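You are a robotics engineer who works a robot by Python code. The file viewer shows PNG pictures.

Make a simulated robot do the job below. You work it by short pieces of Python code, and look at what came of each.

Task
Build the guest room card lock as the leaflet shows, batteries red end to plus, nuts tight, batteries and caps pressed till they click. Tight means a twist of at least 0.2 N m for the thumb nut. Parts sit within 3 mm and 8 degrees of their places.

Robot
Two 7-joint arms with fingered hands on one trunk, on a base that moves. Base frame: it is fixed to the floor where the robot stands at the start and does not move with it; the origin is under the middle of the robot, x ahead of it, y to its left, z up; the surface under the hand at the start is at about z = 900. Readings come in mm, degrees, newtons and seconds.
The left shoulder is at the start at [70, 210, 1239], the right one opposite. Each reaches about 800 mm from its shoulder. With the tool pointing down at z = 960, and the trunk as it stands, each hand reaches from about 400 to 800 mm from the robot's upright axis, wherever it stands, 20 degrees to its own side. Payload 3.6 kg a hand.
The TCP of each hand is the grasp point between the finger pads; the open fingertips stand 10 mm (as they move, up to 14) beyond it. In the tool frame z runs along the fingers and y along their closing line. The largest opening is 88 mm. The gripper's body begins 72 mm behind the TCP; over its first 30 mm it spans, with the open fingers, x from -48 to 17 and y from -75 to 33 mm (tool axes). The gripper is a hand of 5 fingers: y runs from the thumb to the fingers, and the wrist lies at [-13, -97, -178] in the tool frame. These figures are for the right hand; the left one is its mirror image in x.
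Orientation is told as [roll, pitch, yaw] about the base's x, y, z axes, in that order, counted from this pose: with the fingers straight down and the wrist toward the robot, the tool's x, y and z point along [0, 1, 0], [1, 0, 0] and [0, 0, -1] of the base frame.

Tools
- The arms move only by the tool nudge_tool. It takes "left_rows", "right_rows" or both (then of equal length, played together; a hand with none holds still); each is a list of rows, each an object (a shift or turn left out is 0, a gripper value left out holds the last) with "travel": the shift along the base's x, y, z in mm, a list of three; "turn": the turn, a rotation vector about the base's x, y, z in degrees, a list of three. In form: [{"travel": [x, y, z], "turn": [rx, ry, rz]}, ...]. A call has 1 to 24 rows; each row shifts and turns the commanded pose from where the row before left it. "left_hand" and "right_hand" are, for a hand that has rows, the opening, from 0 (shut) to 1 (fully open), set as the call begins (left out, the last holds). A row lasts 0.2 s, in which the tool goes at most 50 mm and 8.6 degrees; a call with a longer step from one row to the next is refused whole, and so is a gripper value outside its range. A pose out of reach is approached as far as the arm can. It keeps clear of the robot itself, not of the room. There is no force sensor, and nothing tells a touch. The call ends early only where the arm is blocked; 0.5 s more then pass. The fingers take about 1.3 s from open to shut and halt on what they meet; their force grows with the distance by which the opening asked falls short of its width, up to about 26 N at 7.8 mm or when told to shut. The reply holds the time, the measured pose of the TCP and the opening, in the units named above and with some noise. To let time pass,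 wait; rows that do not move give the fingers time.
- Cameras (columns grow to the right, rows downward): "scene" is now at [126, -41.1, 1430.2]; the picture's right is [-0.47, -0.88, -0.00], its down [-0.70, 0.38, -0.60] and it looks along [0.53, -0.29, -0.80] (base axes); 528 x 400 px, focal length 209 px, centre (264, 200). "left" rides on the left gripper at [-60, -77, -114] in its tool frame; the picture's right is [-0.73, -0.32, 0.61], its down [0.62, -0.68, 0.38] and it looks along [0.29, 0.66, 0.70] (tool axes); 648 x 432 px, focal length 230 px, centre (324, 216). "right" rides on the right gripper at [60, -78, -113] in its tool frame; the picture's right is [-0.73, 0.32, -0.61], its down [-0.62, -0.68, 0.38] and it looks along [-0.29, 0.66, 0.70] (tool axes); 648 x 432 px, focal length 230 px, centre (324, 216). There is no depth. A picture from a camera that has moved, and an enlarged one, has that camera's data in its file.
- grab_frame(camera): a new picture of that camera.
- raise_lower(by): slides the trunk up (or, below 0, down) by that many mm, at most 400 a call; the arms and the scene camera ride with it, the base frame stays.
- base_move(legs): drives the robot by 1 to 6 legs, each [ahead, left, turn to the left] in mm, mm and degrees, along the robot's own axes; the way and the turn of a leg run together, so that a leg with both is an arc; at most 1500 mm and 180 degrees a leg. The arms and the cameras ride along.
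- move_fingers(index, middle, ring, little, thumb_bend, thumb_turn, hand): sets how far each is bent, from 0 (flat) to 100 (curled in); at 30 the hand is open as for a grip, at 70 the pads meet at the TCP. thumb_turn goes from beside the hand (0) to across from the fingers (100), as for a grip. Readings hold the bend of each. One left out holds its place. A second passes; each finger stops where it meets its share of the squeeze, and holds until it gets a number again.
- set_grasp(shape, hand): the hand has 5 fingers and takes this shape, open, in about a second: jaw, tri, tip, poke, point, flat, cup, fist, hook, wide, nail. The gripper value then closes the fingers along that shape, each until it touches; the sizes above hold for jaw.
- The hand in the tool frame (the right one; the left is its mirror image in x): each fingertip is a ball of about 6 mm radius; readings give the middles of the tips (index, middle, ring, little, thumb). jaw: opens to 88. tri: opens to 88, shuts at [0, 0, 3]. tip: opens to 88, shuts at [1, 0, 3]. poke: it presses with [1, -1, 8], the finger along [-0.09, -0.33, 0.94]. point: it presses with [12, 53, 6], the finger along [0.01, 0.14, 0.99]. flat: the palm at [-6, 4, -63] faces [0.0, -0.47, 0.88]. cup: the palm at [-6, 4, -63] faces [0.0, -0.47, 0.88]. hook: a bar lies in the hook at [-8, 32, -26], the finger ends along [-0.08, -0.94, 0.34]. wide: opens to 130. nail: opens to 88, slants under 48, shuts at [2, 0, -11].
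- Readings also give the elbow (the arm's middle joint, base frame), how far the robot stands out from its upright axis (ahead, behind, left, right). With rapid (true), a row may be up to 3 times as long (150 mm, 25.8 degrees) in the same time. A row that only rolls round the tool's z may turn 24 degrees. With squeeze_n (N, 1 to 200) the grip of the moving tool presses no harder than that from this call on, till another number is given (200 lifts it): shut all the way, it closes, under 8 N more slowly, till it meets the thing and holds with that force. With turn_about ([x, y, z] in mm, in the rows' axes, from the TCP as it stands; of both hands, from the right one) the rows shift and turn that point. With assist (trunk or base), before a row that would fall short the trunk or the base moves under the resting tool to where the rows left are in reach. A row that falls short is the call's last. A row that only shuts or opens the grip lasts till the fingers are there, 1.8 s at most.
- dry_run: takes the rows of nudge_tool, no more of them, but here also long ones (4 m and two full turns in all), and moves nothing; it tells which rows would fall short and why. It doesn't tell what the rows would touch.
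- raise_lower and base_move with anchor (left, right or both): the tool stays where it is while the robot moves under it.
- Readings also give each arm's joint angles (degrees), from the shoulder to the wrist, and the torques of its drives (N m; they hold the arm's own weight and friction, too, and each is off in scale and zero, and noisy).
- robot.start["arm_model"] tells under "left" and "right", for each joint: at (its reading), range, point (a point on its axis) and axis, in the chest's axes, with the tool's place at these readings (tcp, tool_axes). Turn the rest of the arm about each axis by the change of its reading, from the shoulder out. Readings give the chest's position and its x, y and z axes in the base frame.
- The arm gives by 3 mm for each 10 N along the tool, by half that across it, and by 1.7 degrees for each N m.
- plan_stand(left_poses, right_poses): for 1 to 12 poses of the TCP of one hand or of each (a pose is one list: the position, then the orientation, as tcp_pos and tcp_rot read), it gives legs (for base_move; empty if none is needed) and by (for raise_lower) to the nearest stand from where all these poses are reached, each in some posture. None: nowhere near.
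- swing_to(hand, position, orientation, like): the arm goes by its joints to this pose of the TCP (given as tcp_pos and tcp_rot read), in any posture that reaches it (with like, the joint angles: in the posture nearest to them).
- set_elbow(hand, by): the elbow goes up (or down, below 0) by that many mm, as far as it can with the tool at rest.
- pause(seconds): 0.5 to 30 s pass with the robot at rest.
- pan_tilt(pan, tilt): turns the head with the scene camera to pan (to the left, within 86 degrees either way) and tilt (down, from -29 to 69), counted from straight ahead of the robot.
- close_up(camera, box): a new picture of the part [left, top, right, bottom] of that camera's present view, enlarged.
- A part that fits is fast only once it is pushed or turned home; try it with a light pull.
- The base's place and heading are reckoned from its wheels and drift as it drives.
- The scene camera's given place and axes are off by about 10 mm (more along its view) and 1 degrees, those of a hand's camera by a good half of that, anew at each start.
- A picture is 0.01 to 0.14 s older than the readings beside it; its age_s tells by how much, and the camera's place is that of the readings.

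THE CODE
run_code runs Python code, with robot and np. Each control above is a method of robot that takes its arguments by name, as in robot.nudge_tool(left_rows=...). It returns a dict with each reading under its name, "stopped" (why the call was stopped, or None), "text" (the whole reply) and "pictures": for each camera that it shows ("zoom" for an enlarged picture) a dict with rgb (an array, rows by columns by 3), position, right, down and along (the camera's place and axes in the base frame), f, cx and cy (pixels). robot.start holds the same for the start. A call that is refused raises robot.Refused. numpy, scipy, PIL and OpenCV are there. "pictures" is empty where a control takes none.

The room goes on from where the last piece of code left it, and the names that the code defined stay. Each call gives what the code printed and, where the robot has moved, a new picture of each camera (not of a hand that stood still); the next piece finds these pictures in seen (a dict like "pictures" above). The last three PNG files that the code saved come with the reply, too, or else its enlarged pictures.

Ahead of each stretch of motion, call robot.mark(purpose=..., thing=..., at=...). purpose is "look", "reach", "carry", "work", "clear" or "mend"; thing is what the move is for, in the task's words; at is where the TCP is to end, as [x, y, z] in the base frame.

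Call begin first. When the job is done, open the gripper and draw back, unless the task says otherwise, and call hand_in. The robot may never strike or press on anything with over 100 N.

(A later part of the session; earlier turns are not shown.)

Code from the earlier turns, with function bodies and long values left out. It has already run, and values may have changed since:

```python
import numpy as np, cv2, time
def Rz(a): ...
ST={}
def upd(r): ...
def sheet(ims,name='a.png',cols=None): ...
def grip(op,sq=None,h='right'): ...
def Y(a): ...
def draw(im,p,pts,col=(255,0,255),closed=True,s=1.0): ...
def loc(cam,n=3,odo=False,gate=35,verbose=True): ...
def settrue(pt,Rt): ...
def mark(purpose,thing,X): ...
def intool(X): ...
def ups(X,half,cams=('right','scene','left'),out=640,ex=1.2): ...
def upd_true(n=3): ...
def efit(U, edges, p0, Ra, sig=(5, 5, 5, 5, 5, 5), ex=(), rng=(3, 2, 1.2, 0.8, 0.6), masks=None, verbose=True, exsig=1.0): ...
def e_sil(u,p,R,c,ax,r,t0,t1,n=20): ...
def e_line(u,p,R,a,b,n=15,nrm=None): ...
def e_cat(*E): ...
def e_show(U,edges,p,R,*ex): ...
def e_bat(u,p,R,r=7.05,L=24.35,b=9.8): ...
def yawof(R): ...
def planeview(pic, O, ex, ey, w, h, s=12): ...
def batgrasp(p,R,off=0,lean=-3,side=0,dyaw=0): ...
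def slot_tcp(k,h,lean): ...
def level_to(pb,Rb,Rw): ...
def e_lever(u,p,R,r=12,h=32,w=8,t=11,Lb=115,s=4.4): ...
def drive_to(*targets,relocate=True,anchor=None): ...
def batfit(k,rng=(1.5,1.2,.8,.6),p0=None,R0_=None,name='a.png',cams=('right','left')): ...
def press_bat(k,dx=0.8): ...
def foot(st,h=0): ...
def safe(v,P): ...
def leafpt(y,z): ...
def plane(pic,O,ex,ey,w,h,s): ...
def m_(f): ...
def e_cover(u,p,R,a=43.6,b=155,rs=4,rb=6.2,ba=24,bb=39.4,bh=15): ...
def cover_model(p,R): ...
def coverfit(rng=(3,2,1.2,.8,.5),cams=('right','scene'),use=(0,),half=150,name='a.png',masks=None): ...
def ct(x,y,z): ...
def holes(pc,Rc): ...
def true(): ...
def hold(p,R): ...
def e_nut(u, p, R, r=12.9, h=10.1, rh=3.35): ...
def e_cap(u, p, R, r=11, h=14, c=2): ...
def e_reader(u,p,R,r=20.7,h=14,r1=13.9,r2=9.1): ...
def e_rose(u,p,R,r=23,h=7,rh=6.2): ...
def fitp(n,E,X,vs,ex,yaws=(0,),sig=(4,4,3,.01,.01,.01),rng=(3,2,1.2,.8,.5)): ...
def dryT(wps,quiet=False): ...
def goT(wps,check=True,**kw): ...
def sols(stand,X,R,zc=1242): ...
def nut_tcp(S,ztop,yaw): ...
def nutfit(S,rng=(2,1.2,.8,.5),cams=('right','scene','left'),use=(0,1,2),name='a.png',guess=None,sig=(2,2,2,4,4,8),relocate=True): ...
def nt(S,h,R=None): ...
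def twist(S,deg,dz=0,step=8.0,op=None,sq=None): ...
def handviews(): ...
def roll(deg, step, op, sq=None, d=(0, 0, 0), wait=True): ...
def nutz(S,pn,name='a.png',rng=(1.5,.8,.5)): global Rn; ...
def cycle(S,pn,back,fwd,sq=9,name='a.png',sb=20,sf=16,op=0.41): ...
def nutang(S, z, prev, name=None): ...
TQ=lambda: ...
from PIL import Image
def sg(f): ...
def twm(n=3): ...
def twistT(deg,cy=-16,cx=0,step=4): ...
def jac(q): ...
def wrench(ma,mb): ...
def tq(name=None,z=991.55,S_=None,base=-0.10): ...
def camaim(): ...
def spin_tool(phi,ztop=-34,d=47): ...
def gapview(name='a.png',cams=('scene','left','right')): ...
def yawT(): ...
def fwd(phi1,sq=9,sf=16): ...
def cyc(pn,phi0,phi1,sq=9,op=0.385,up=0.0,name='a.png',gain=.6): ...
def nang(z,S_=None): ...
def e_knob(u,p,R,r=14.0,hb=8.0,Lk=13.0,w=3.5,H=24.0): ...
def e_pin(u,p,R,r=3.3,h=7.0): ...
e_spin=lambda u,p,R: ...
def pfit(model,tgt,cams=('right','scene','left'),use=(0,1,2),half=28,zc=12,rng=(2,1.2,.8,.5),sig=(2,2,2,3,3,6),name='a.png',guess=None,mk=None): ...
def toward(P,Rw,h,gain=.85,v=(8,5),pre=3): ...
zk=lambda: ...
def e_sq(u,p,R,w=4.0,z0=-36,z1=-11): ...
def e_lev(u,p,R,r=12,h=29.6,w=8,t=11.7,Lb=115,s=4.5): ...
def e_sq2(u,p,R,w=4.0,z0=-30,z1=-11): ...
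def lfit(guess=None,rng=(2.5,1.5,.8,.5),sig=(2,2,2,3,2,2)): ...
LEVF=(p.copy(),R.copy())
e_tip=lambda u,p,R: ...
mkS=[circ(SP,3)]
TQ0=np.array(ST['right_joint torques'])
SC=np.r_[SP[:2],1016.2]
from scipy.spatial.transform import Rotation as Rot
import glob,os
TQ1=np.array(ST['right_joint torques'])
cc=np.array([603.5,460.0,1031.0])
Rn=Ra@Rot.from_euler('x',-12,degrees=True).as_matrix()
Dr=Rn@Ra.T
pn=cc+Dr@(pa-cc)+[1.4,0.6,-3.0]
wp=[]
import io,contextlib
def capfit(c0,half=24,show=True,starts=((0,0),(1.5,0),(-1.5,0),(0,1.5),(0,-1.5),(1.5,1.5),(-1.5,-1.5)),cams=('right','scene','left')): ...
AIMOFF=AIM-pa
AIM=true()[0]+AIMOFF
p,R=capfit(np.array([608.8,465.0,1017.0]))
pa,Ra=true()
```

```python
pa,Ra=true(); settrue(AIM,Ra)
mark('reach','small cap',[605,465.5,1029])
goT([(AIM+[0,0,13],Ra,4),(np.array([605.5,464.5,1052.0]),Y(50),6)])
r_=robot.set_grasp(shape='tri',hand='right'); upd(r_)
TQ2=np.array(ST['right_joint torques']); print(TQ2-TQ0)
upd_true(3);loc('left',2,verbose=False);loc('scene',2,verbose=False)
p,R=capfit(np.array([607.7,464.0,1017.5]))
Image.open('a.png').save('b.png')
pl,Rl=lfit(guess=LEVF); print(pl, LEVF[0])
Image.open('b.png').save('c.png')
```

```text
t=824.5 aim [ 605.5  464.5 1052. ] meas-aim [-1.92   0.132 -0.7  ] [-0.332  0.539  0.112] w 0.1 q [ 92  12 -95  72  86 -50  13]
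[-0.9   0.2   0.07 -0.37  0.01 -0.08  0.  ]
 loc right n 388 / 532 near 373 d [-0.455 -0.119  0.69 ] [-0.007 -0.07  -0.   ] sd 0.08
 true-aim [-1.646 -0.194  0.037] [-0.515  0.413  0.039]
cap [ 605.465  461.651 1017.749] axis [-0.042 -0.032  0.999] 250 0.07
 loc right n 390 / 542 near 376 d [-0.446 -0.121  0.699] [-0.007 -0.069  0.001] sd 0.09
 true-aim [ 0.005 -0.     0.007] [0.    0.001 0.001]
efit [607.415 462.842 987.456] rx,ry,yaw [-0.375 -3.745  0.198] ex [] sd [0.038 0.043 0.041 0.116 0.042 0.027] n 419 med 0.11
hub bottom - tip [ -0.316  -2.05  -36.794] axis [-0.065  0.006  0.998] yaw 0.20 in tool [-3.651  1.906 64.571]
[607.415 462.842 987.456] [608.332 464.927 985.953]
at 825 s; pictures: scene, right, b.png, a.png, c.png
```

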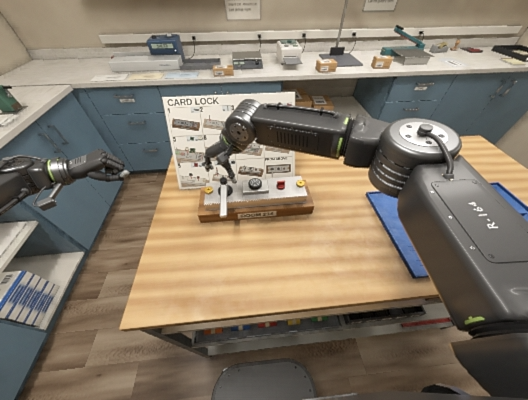

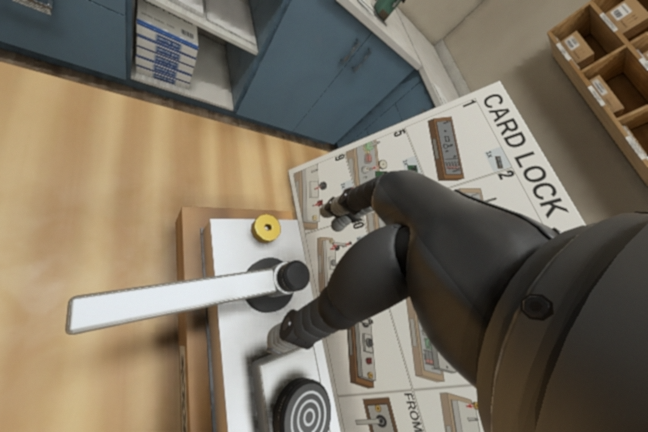

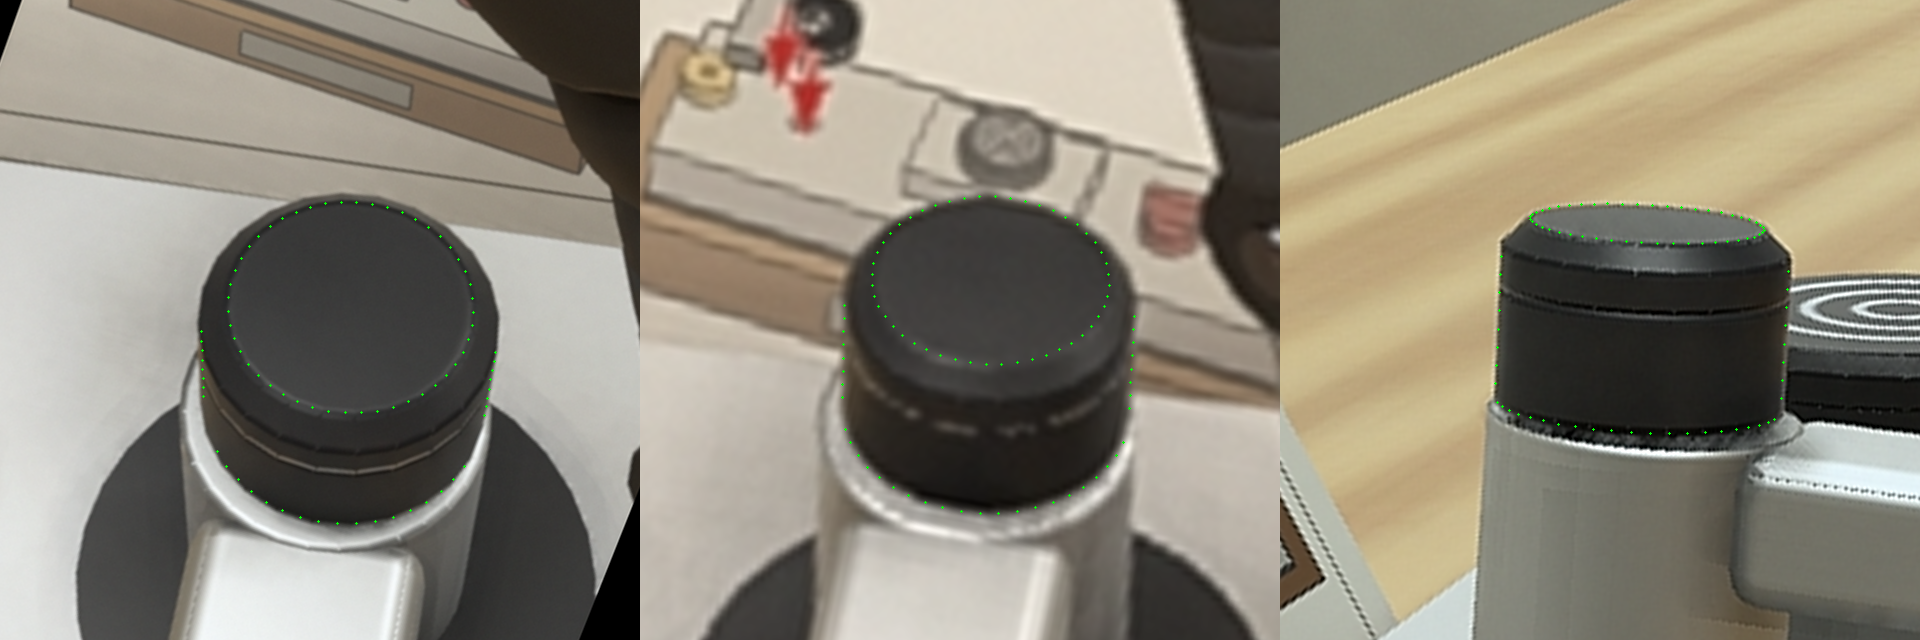

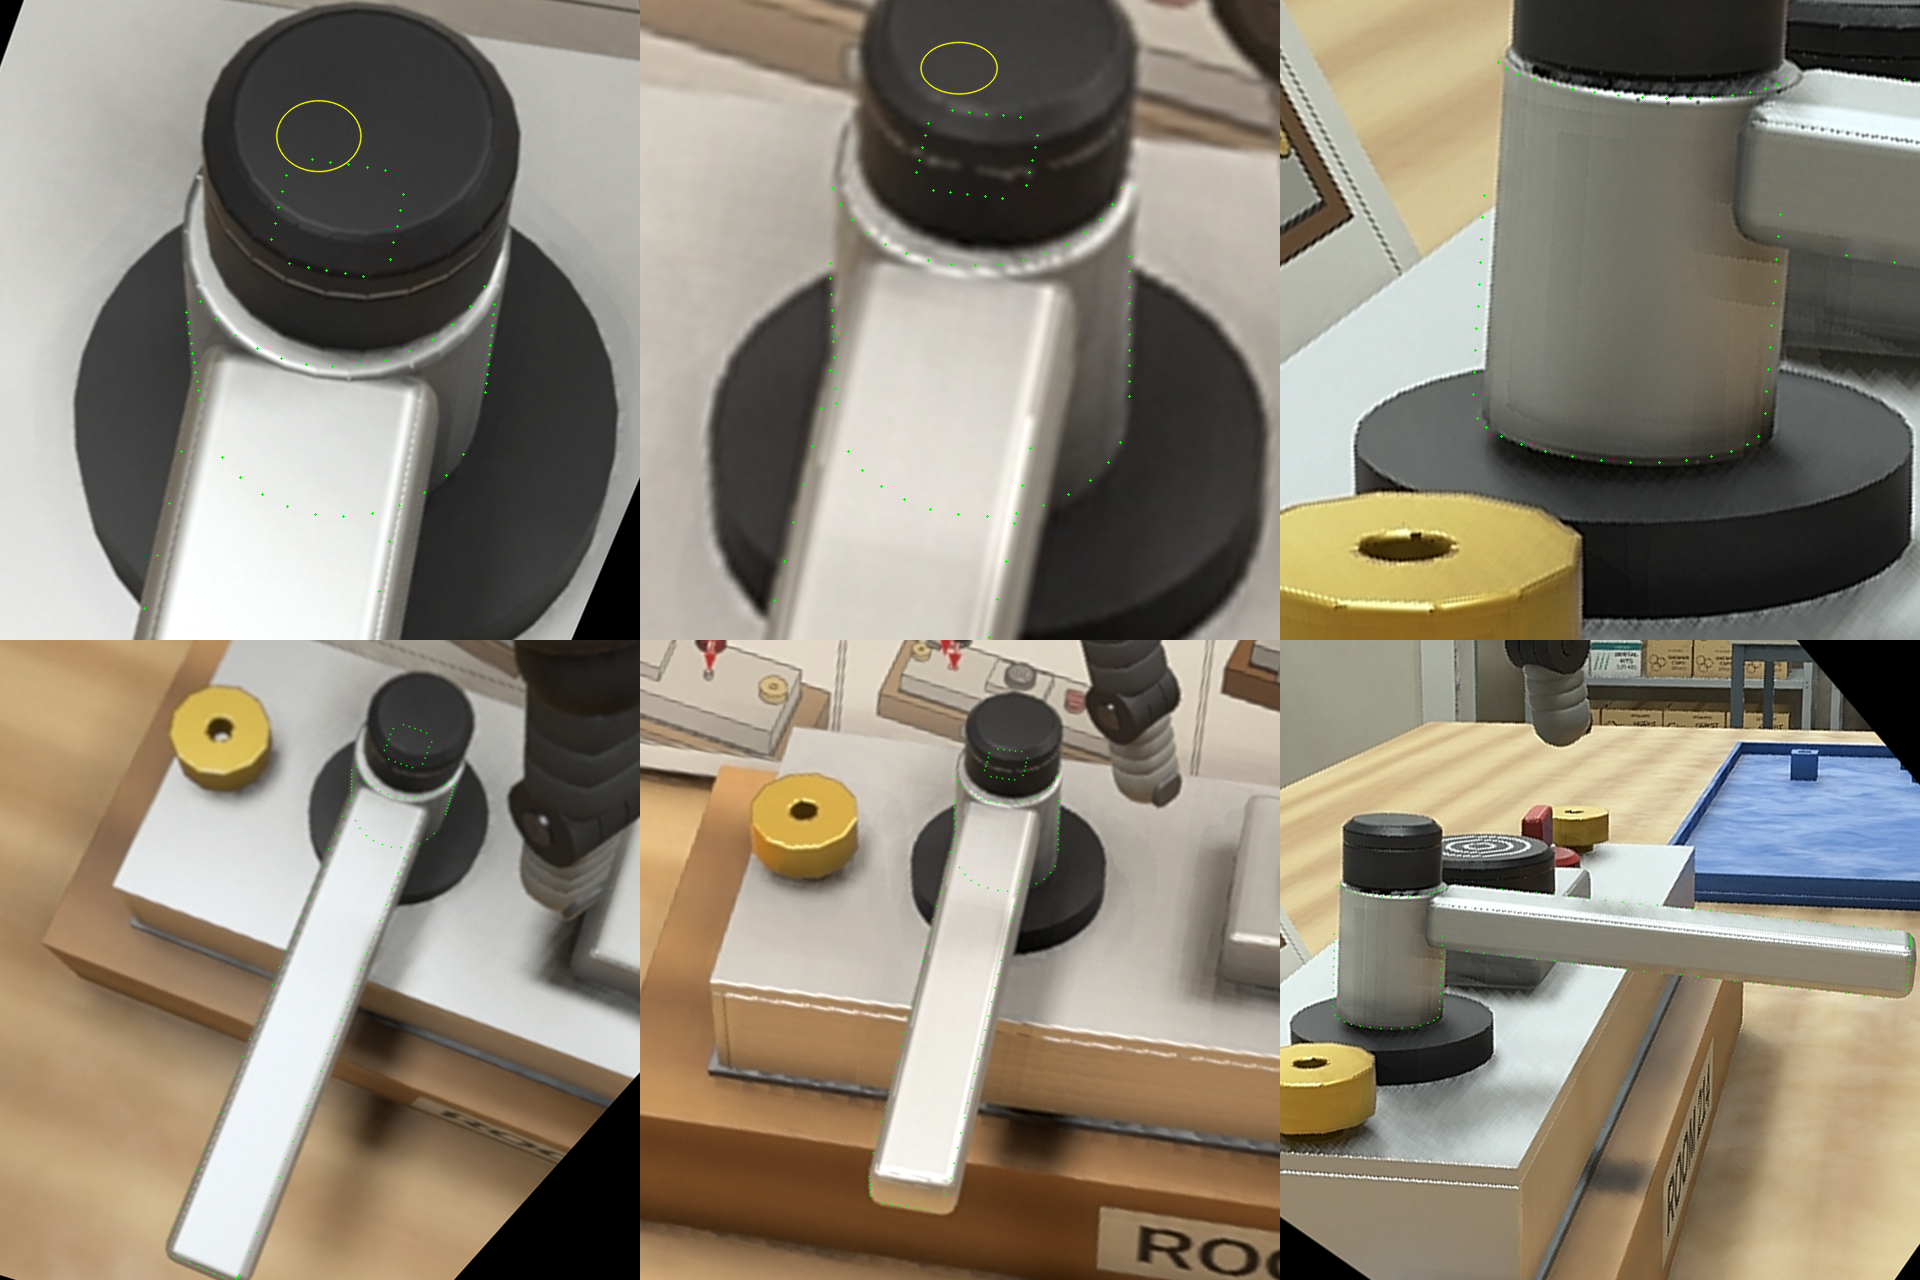

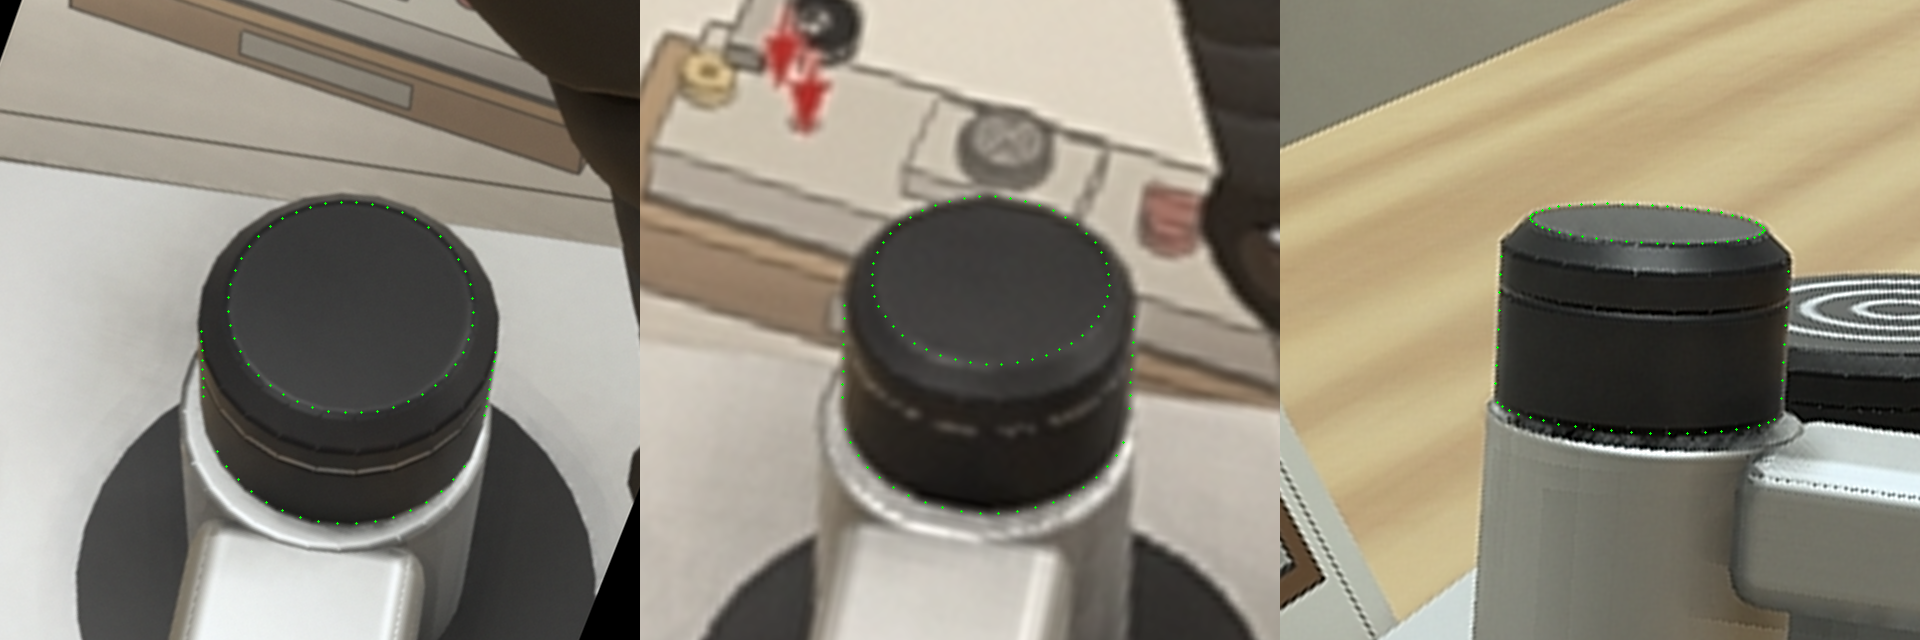

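```python
r1=robot.close_up(camera='right',box=[345,385,425,432])['pictures']['zoom']['rgb']
r2=robot.close_up(camera='right',box=[300,225,372,285])['pictures']['zoom']['rgb']
r3=robot.close_up(camera='scene',box=[262,150,300,180])['pictures']['zoom']['rgb']
ims=[np.array(Image.fromarray(x).resize((800,600),Image.LANCZOS)) for x in (r1,r2,r3)]
sheet(ims,'a.png',3)
```

```text
at 825 s; pictures: none, as the robot has not moved
```

View a.png

```text
The path a.png is not an absolute path, it should start with `/`. Maybe you meant /a.png?
```

```python
print(os.getcwd(), r1.shape,r2.shape,r3.shape)
Image.fromarray(np.hstack(ims)).resize((1920,480)).save('d.png')
```

```text
/workdir/runs/start0 (432, 648, 3) (432, 648, 3) (400, 528, 3)
at 825 s; pictures: d.png
```

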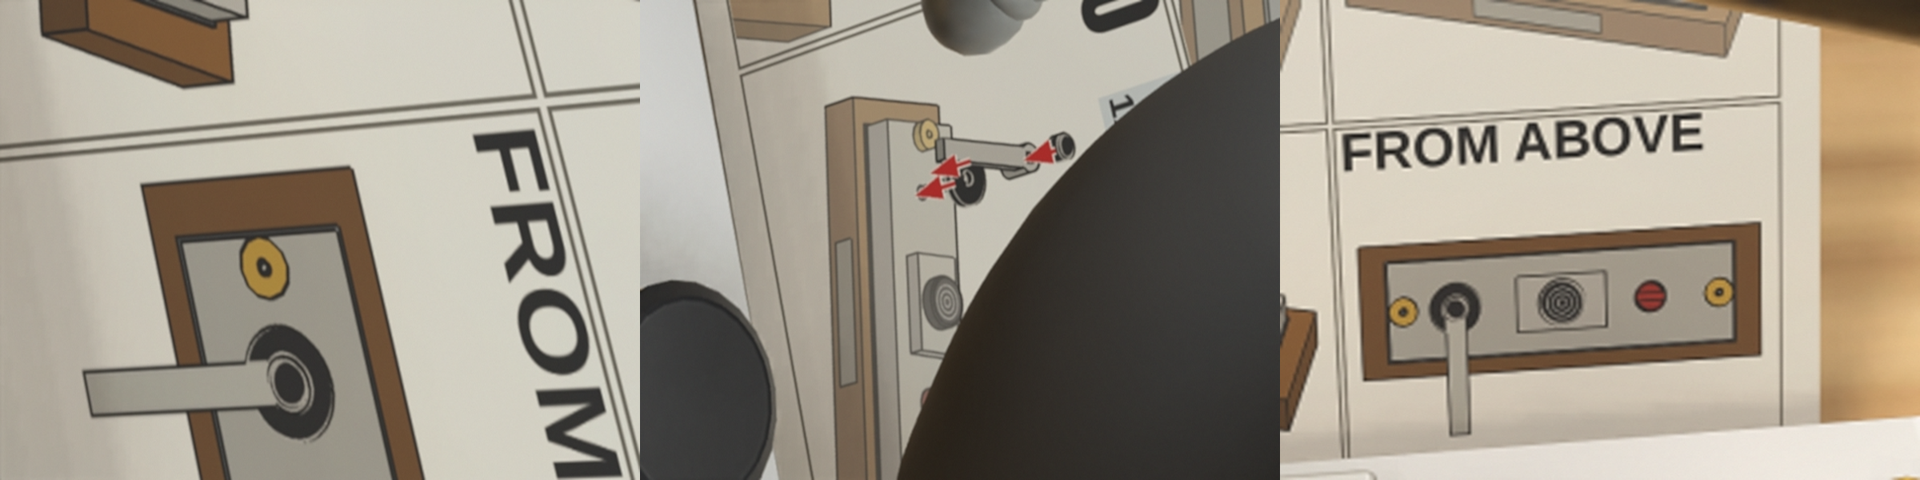

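```python
zs=[robot.close_up(camera='scene',box=[230,150,270,180])['pictures']['zoom']['rgb'].astype(float) for _ in range(4)]
z=np.mean(zs,0).astype(np.uint8)
Image.fromarray(z).resize((1320,1000),Image.LANCZOS).save('d.png')
```

```text
at 825 s; pictures: d.png
```

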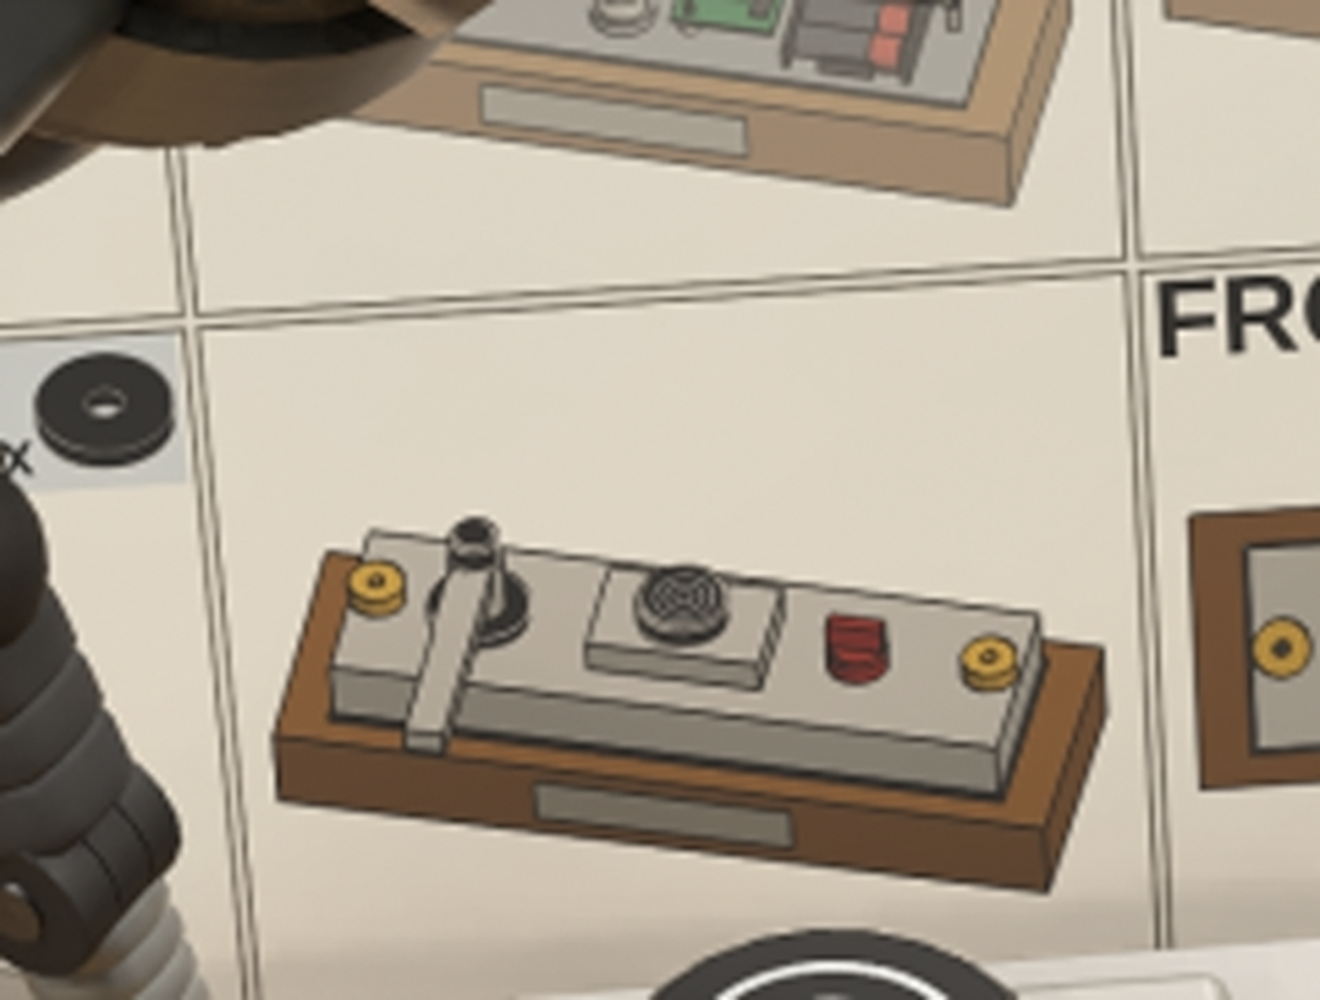

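```python
pa,Ra=true()
tg=np.array([602.0,463.1,1030.6])
mark('reach','small cap',tg)
goT([(tg+[0,0,14],Y(50),3),(tg,Y(50),4)],op=0.42,sq=10)
TQ2=np.array(ST['right_joint torques']); print(TQ2-TQ0)
upd_true(3);loc('left',2,verbose=False);loc('scene',2,verbose=False)
p,R=capfit(p,half=34,starts=((0,0),))
print(intool(p),true()[0])
```

```text
t=827.3 aim [ 602.   463.1 1030.6] meas-aim [ 0.407  1.87  -0.6  ] [-0.141 -0.012  0.113] w 37.4 q [ 90  12 -96  73  83 -48  15]
[-1.45  0.22  0.13 -0.57  0.03  0.02 -0.02]
 loc right n 337 / 460 near 323 d [ 0.987 -0.058  0.845] [ 0.166 -0.002  0.018] sd 0.09
 true-aim [-0.135  1.152 -0.329] [-0.122 -0.095  0.079]
cap [ 605.42   461.638 1017.764] axis [-0.04  -0.033  0.999] 244 0.06
[-4.371  0.284 12.518] [ 601.865  464.252 1030.271]
at 827 s; pictures: scene, right, a.png
```

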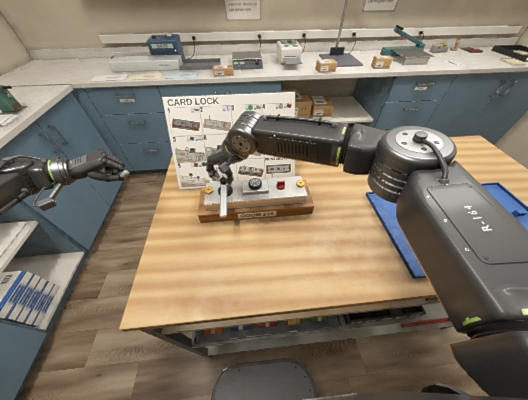

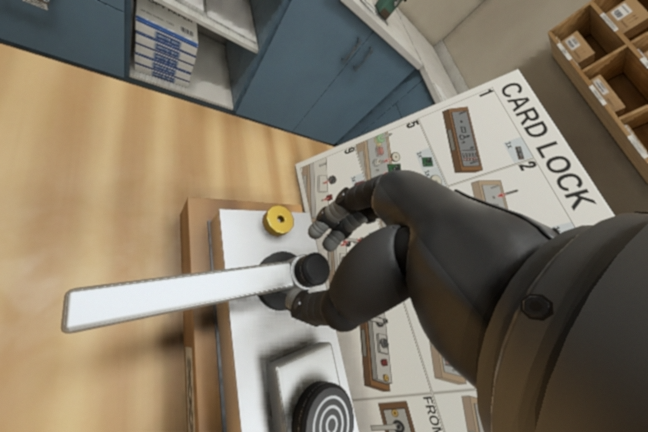

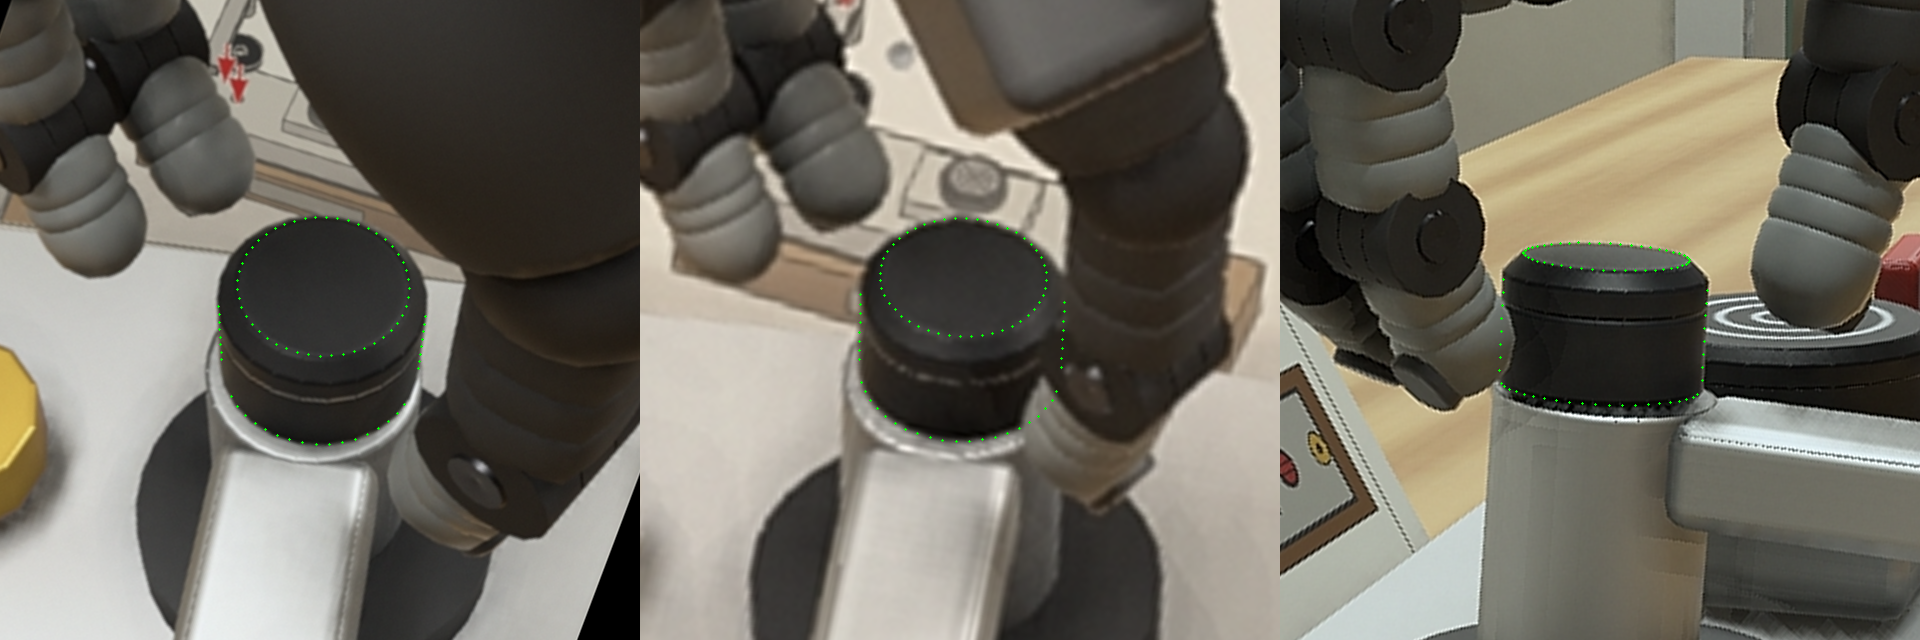

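```python
grip(0,10)
pa,Ra=true()
mark('mend','spindle',pa+[2.6,2.2,0])
goT([(pa+[2.6,2.2,0],Ra,1.2)])
TQ3=np.array(ST['right_joint torques']); print(TQ3-TQ2)
upd_true(3);loc('left',2,verbose=False);loc('scene',2,verbose=False)
p,R=capfit(np.array([608.2,464.3,1017.7]),half=26)
print(intool(p),true()[0])
```

```text
grip w 18.5 tips [[6.7, 10.1, 3.2], [-7.3, 15.1, 2.6], [-21.1, -6.0, -46.9], [-29.7, -7.2, -53.5], [0.1, -16.2, 1.7]] err [ 0.253  0.413 -5.826]
t=830.1 aim [ 604.465  466.452 1030.271] meas-aim [ 1.278  0.507 -1.271] [-0.019  0.082  0.034] w 16.5 q [ 90  11 -96  72  83 -48  14]
[ 1.19 -1.2   0.2  -0.22 -0.05  0.09 -0.02]
 loc right n 315 / 445 near 301 d [ 0.71  -1.118 -0.028] [-0.104  0.024 -0.007] sd 0.1
 true-aim [ 0.583  0.525 -0.236] [-0.009  0.042 -0.013]
cap [ 609.127  463.952 1017.819] axis [ 0.    -0.015  1.   ] 204 0.08
[-5.043  0.314 12.227] [ 605.047  466.976 1030.034]
at 830 s; pictures: scene, right, a.png
```

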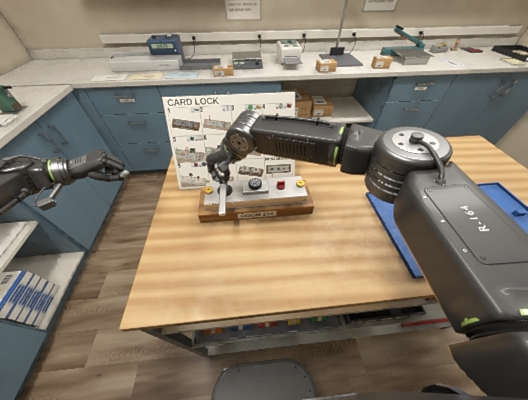

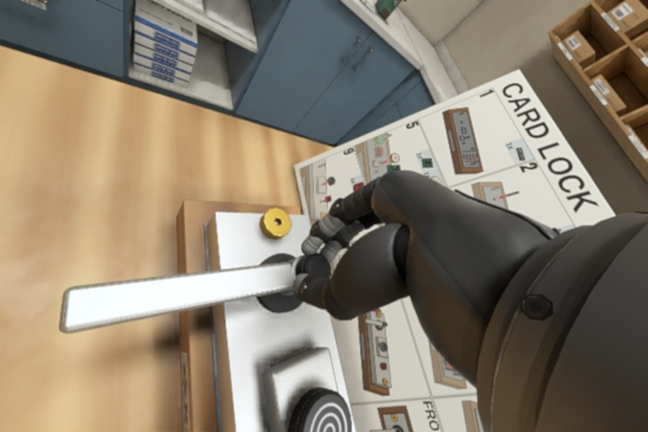

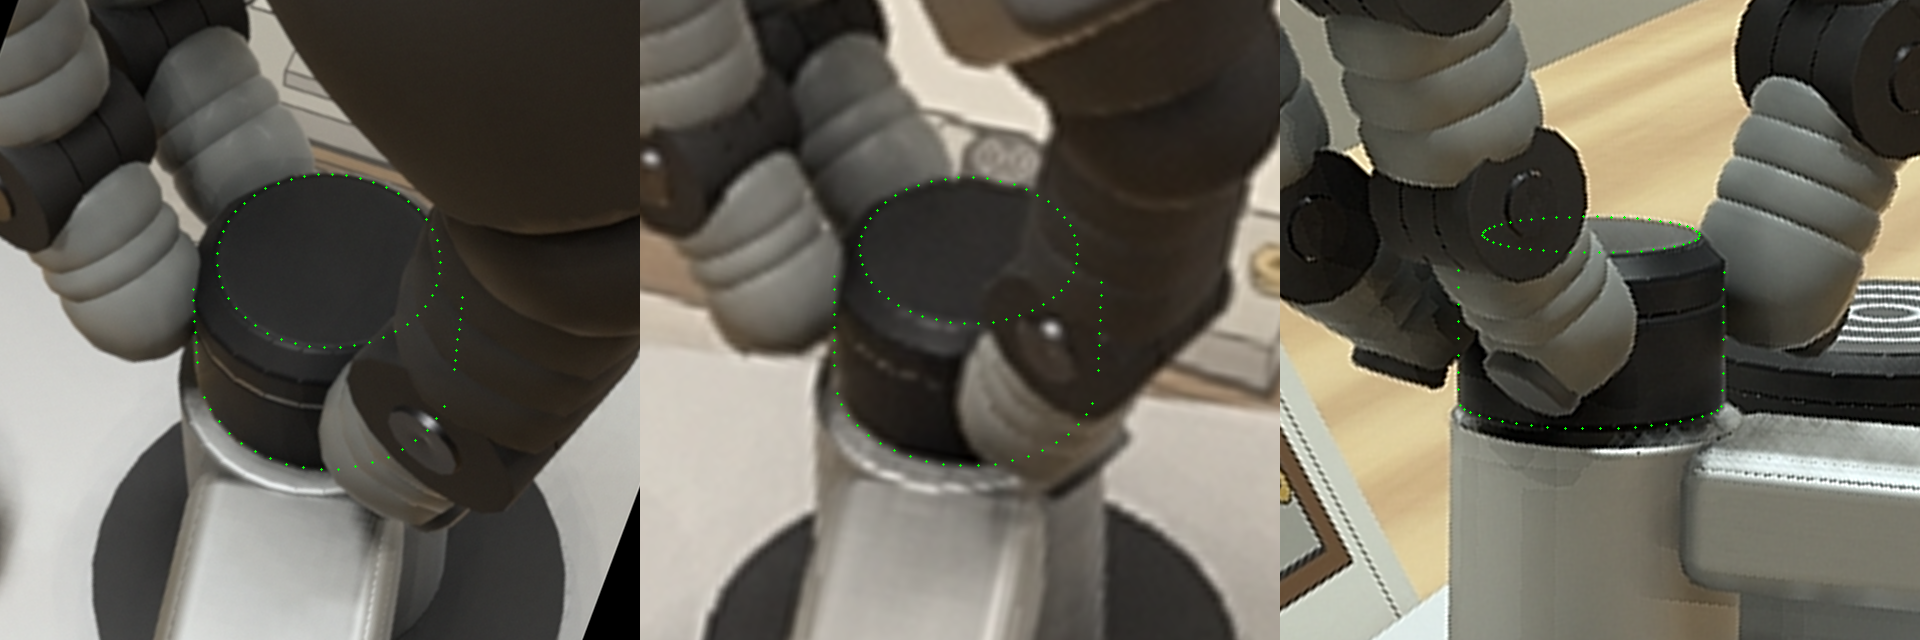

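```python
pa,Ra=true(); PB=pa.copy()
mark('work','small cap',pa+[-.3,.6,3])
goT([(pa+[-.3,.6,3],Ra,1.0)])
print(np.array(ST['right_joint torques'])-TQ3)
AIM=true()[0].copy()
upd_true(3);loc('left',2,verbose=False);loc('scene',2,verbose=False)
p,R=capfit(np.array([608.8,464.5,1019.5]),half=26,starts=((0,0),(1,0),(-1,0),(0,1),(0,-1)))
print(intool(p),true()[0])
```

```text
t=831.3 aim [ 604.747  467.576 1033.034] meas-aim [-0.334 -0.439 -1.534] [-0.01   0.04   0.048] w 15.1 q [ 90  11 -96  72  83 -48  14]
[ 1.06  0.79  0.17 -0.1   0.03 -0.07  0.01]
 loc right n 345 / 473 near 327 d [ 0.72  -0.878  0.713] [0.05  0.049 0.04 ] sd 0.08
 true-aim [ 0.621 -1.137 -0.434] [ 0.025 -0.012  0.005]
cap [ 609.73   463.348 1019.684] axis [ 0.01  -0.011  1.   ] 206 0.08
[-5.302  0.438 12.927] [ 605.368  466.44  1032.6  ]
at 831 s; pictures: scene, a.png
```

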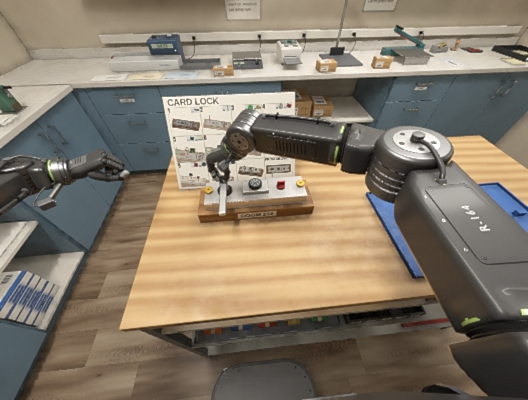

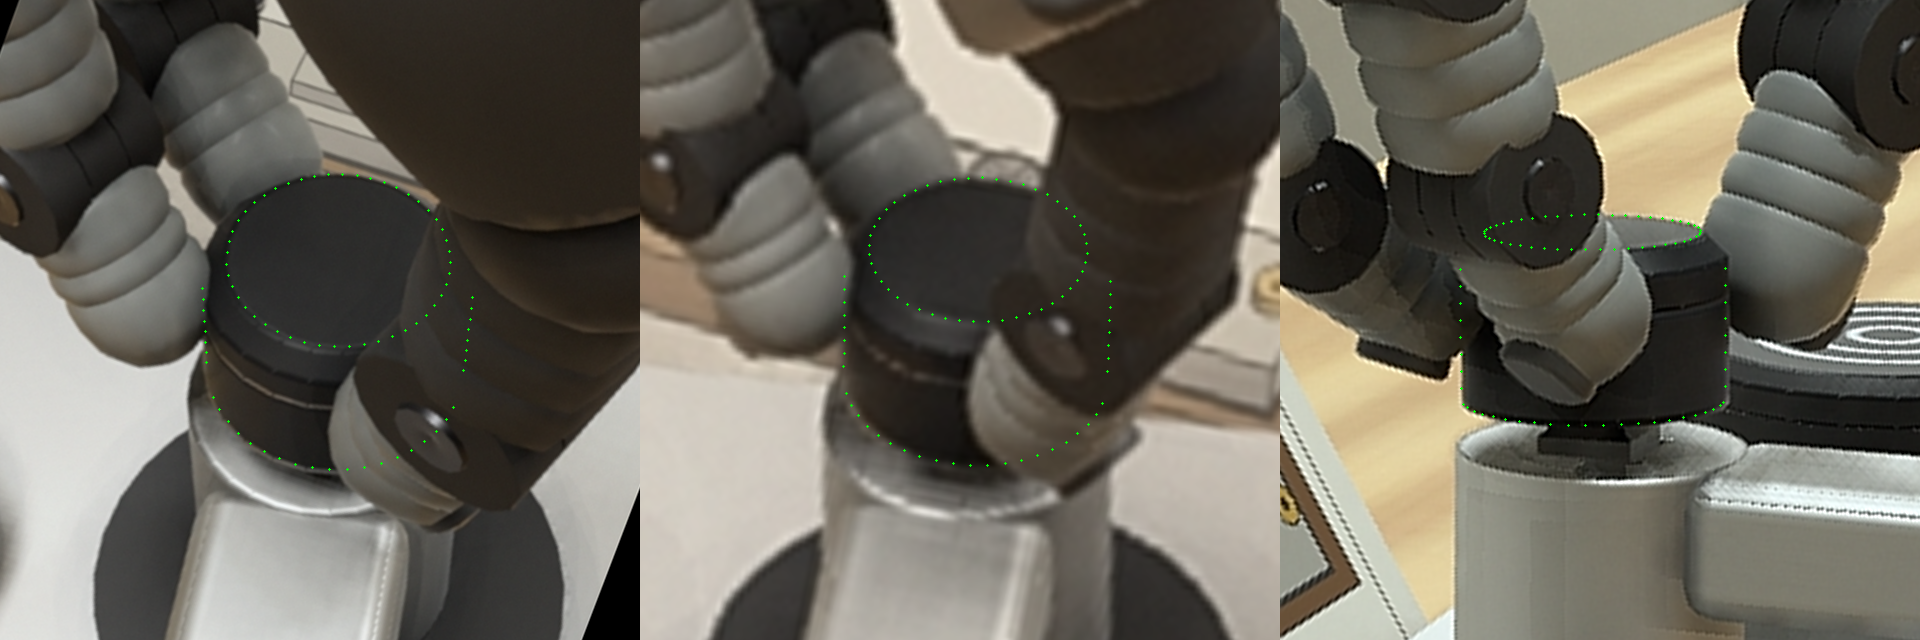

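```python
Us=[ups(np.array([609.5,463.6,1017.8]),13,cams=('left',),out=1000)[0] for _ in range(5)]
u=Us[0]; im=np.mean([x['rgb'].astype(float) for x in Us],0)
im=(np.clip(im/255*1.0,0,1)**0.5*255).astype(np.uint8); im2=im.copy()
cx=np.array([609.7,463.4,0])
for z,col in ((1016.25,(255,0,0)),(1018.1,(0,255,0))):
    sq=np.array([cx+[a*4,b*4,z] for a,b in ((1,1),(-1,1),(-1,-1),(1,-1),(1,1))])
    draw(im2,u,np.vstack([np.linspace(sq[i],sq[i+1],10) for i in range(4)]),col)
Image.fromarray(np.hstack([im[250:750],im2[250:750]])).save('d.png')
print(u['position'],u['along'])
```

```text
[ 496.797  803.481 1097.256] [ 0.307 -0.927 -0.217]
at 831 s; pictures: d.png
```

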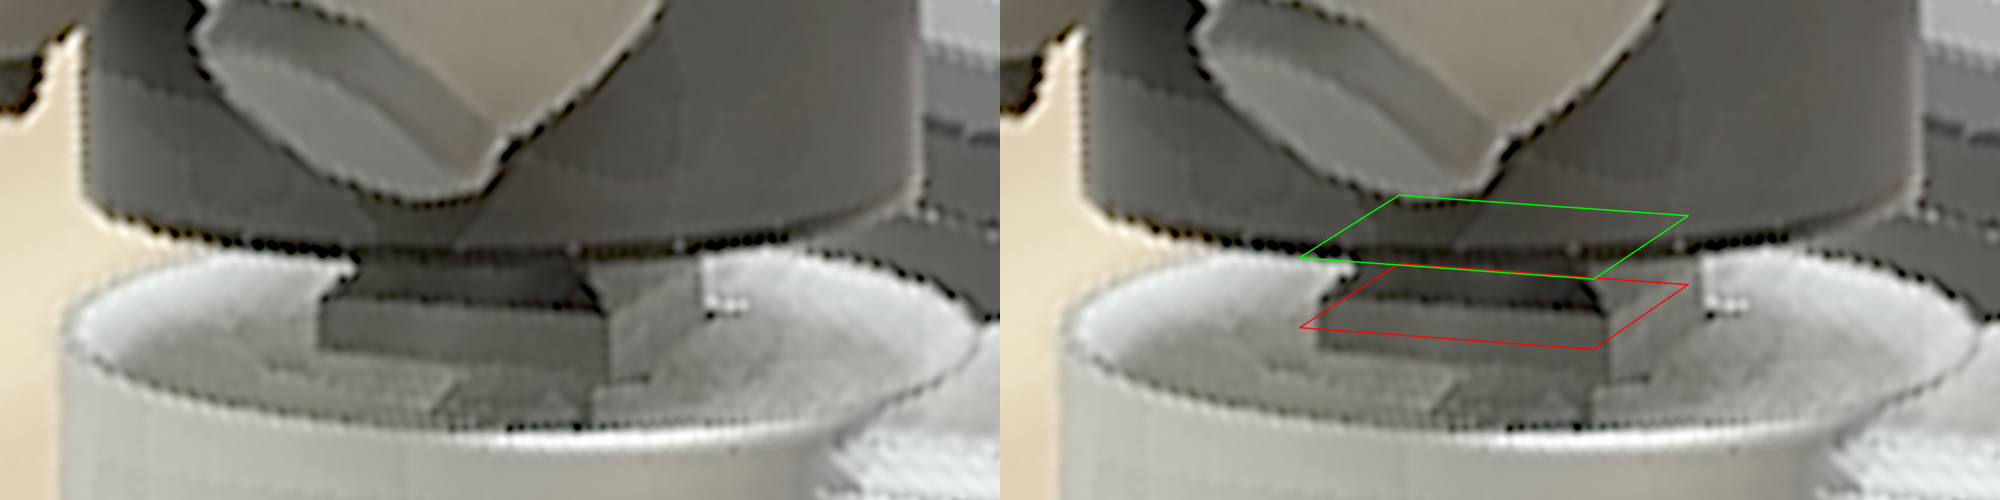

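```python
pa,Ra=true()
mark('work','small cap',pa+[-.8,1.3,-3])
goT([(pa+[-.7,1.3,-1.5],Ra,1.0),(pa+[-.5,1.2,-4.6],Ra,1.0)])
print(np.array(ST['right_joint torques'])-TQ3)
AIM=true()[0].copy()
upd_true(3);loc('left',2,verbose=False);loc('scene',2,verbose=False)
p,R=capfit(np.array([608.6,464.6,1017.7]),half=26,starts=((0,0),(1,0),(-1,0),(0,1),(0,-1)))
print(intool(p),true()[0])
pl,Rl=lfit(guess=LEVF); print(pl, LEVF[0])
```

```text
t=833.1 aim [ 604.868  467.64  1028.   ] meas-aim [0.323 0.927 2.3  ] [-0.035  0.052  0.043] w 15.7 q [ 90  11 -96  72  83 -48  14]
[-1.38 -0.36 -0.47  0.15 -0.03 -0.07  0.  ]
 loc right n 339 / 471 near 325 d [-0.474 -1.035  0.79 ] [ 0.083  0.017 -0.018] sd 0.09
 true-aim [-0.476  0.51   1.991] [-0.035 -0.017 -0.02 ]
cap [ 609.007  464.747 1017.709] axis [0.002 0.006 1.   ] 194 0.09
[-5.69   0.367 12.297] [ 604.392  468.15  1029.991]
 loc right n 339 / 473 near 328 d [-0.432 -1.153  0.816] [ 0.096  0.026 -0.   ] sd 0.11
 true-aim [ 0.019 -0.061  0.017] [0.014 0.008 0.017]
efit [608.855 464.498 985.972] rx,ry,yaw [-0.014 -1.251  0.62 ] ex [] sd [0.032 0.046 0.038 0.118 0.044 0.032] n 420 med 0.13
hub bottom - tip [  1.124  -0.395 -38.278] axis [-0.022  0.     1.   ] yaw 0.62 in tool [-5.607  0.137 44.05 ]
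[608.855 464.498 985.972] [608.332 464.927 985.953]
at 833 s; pictures: scene, a.png
```

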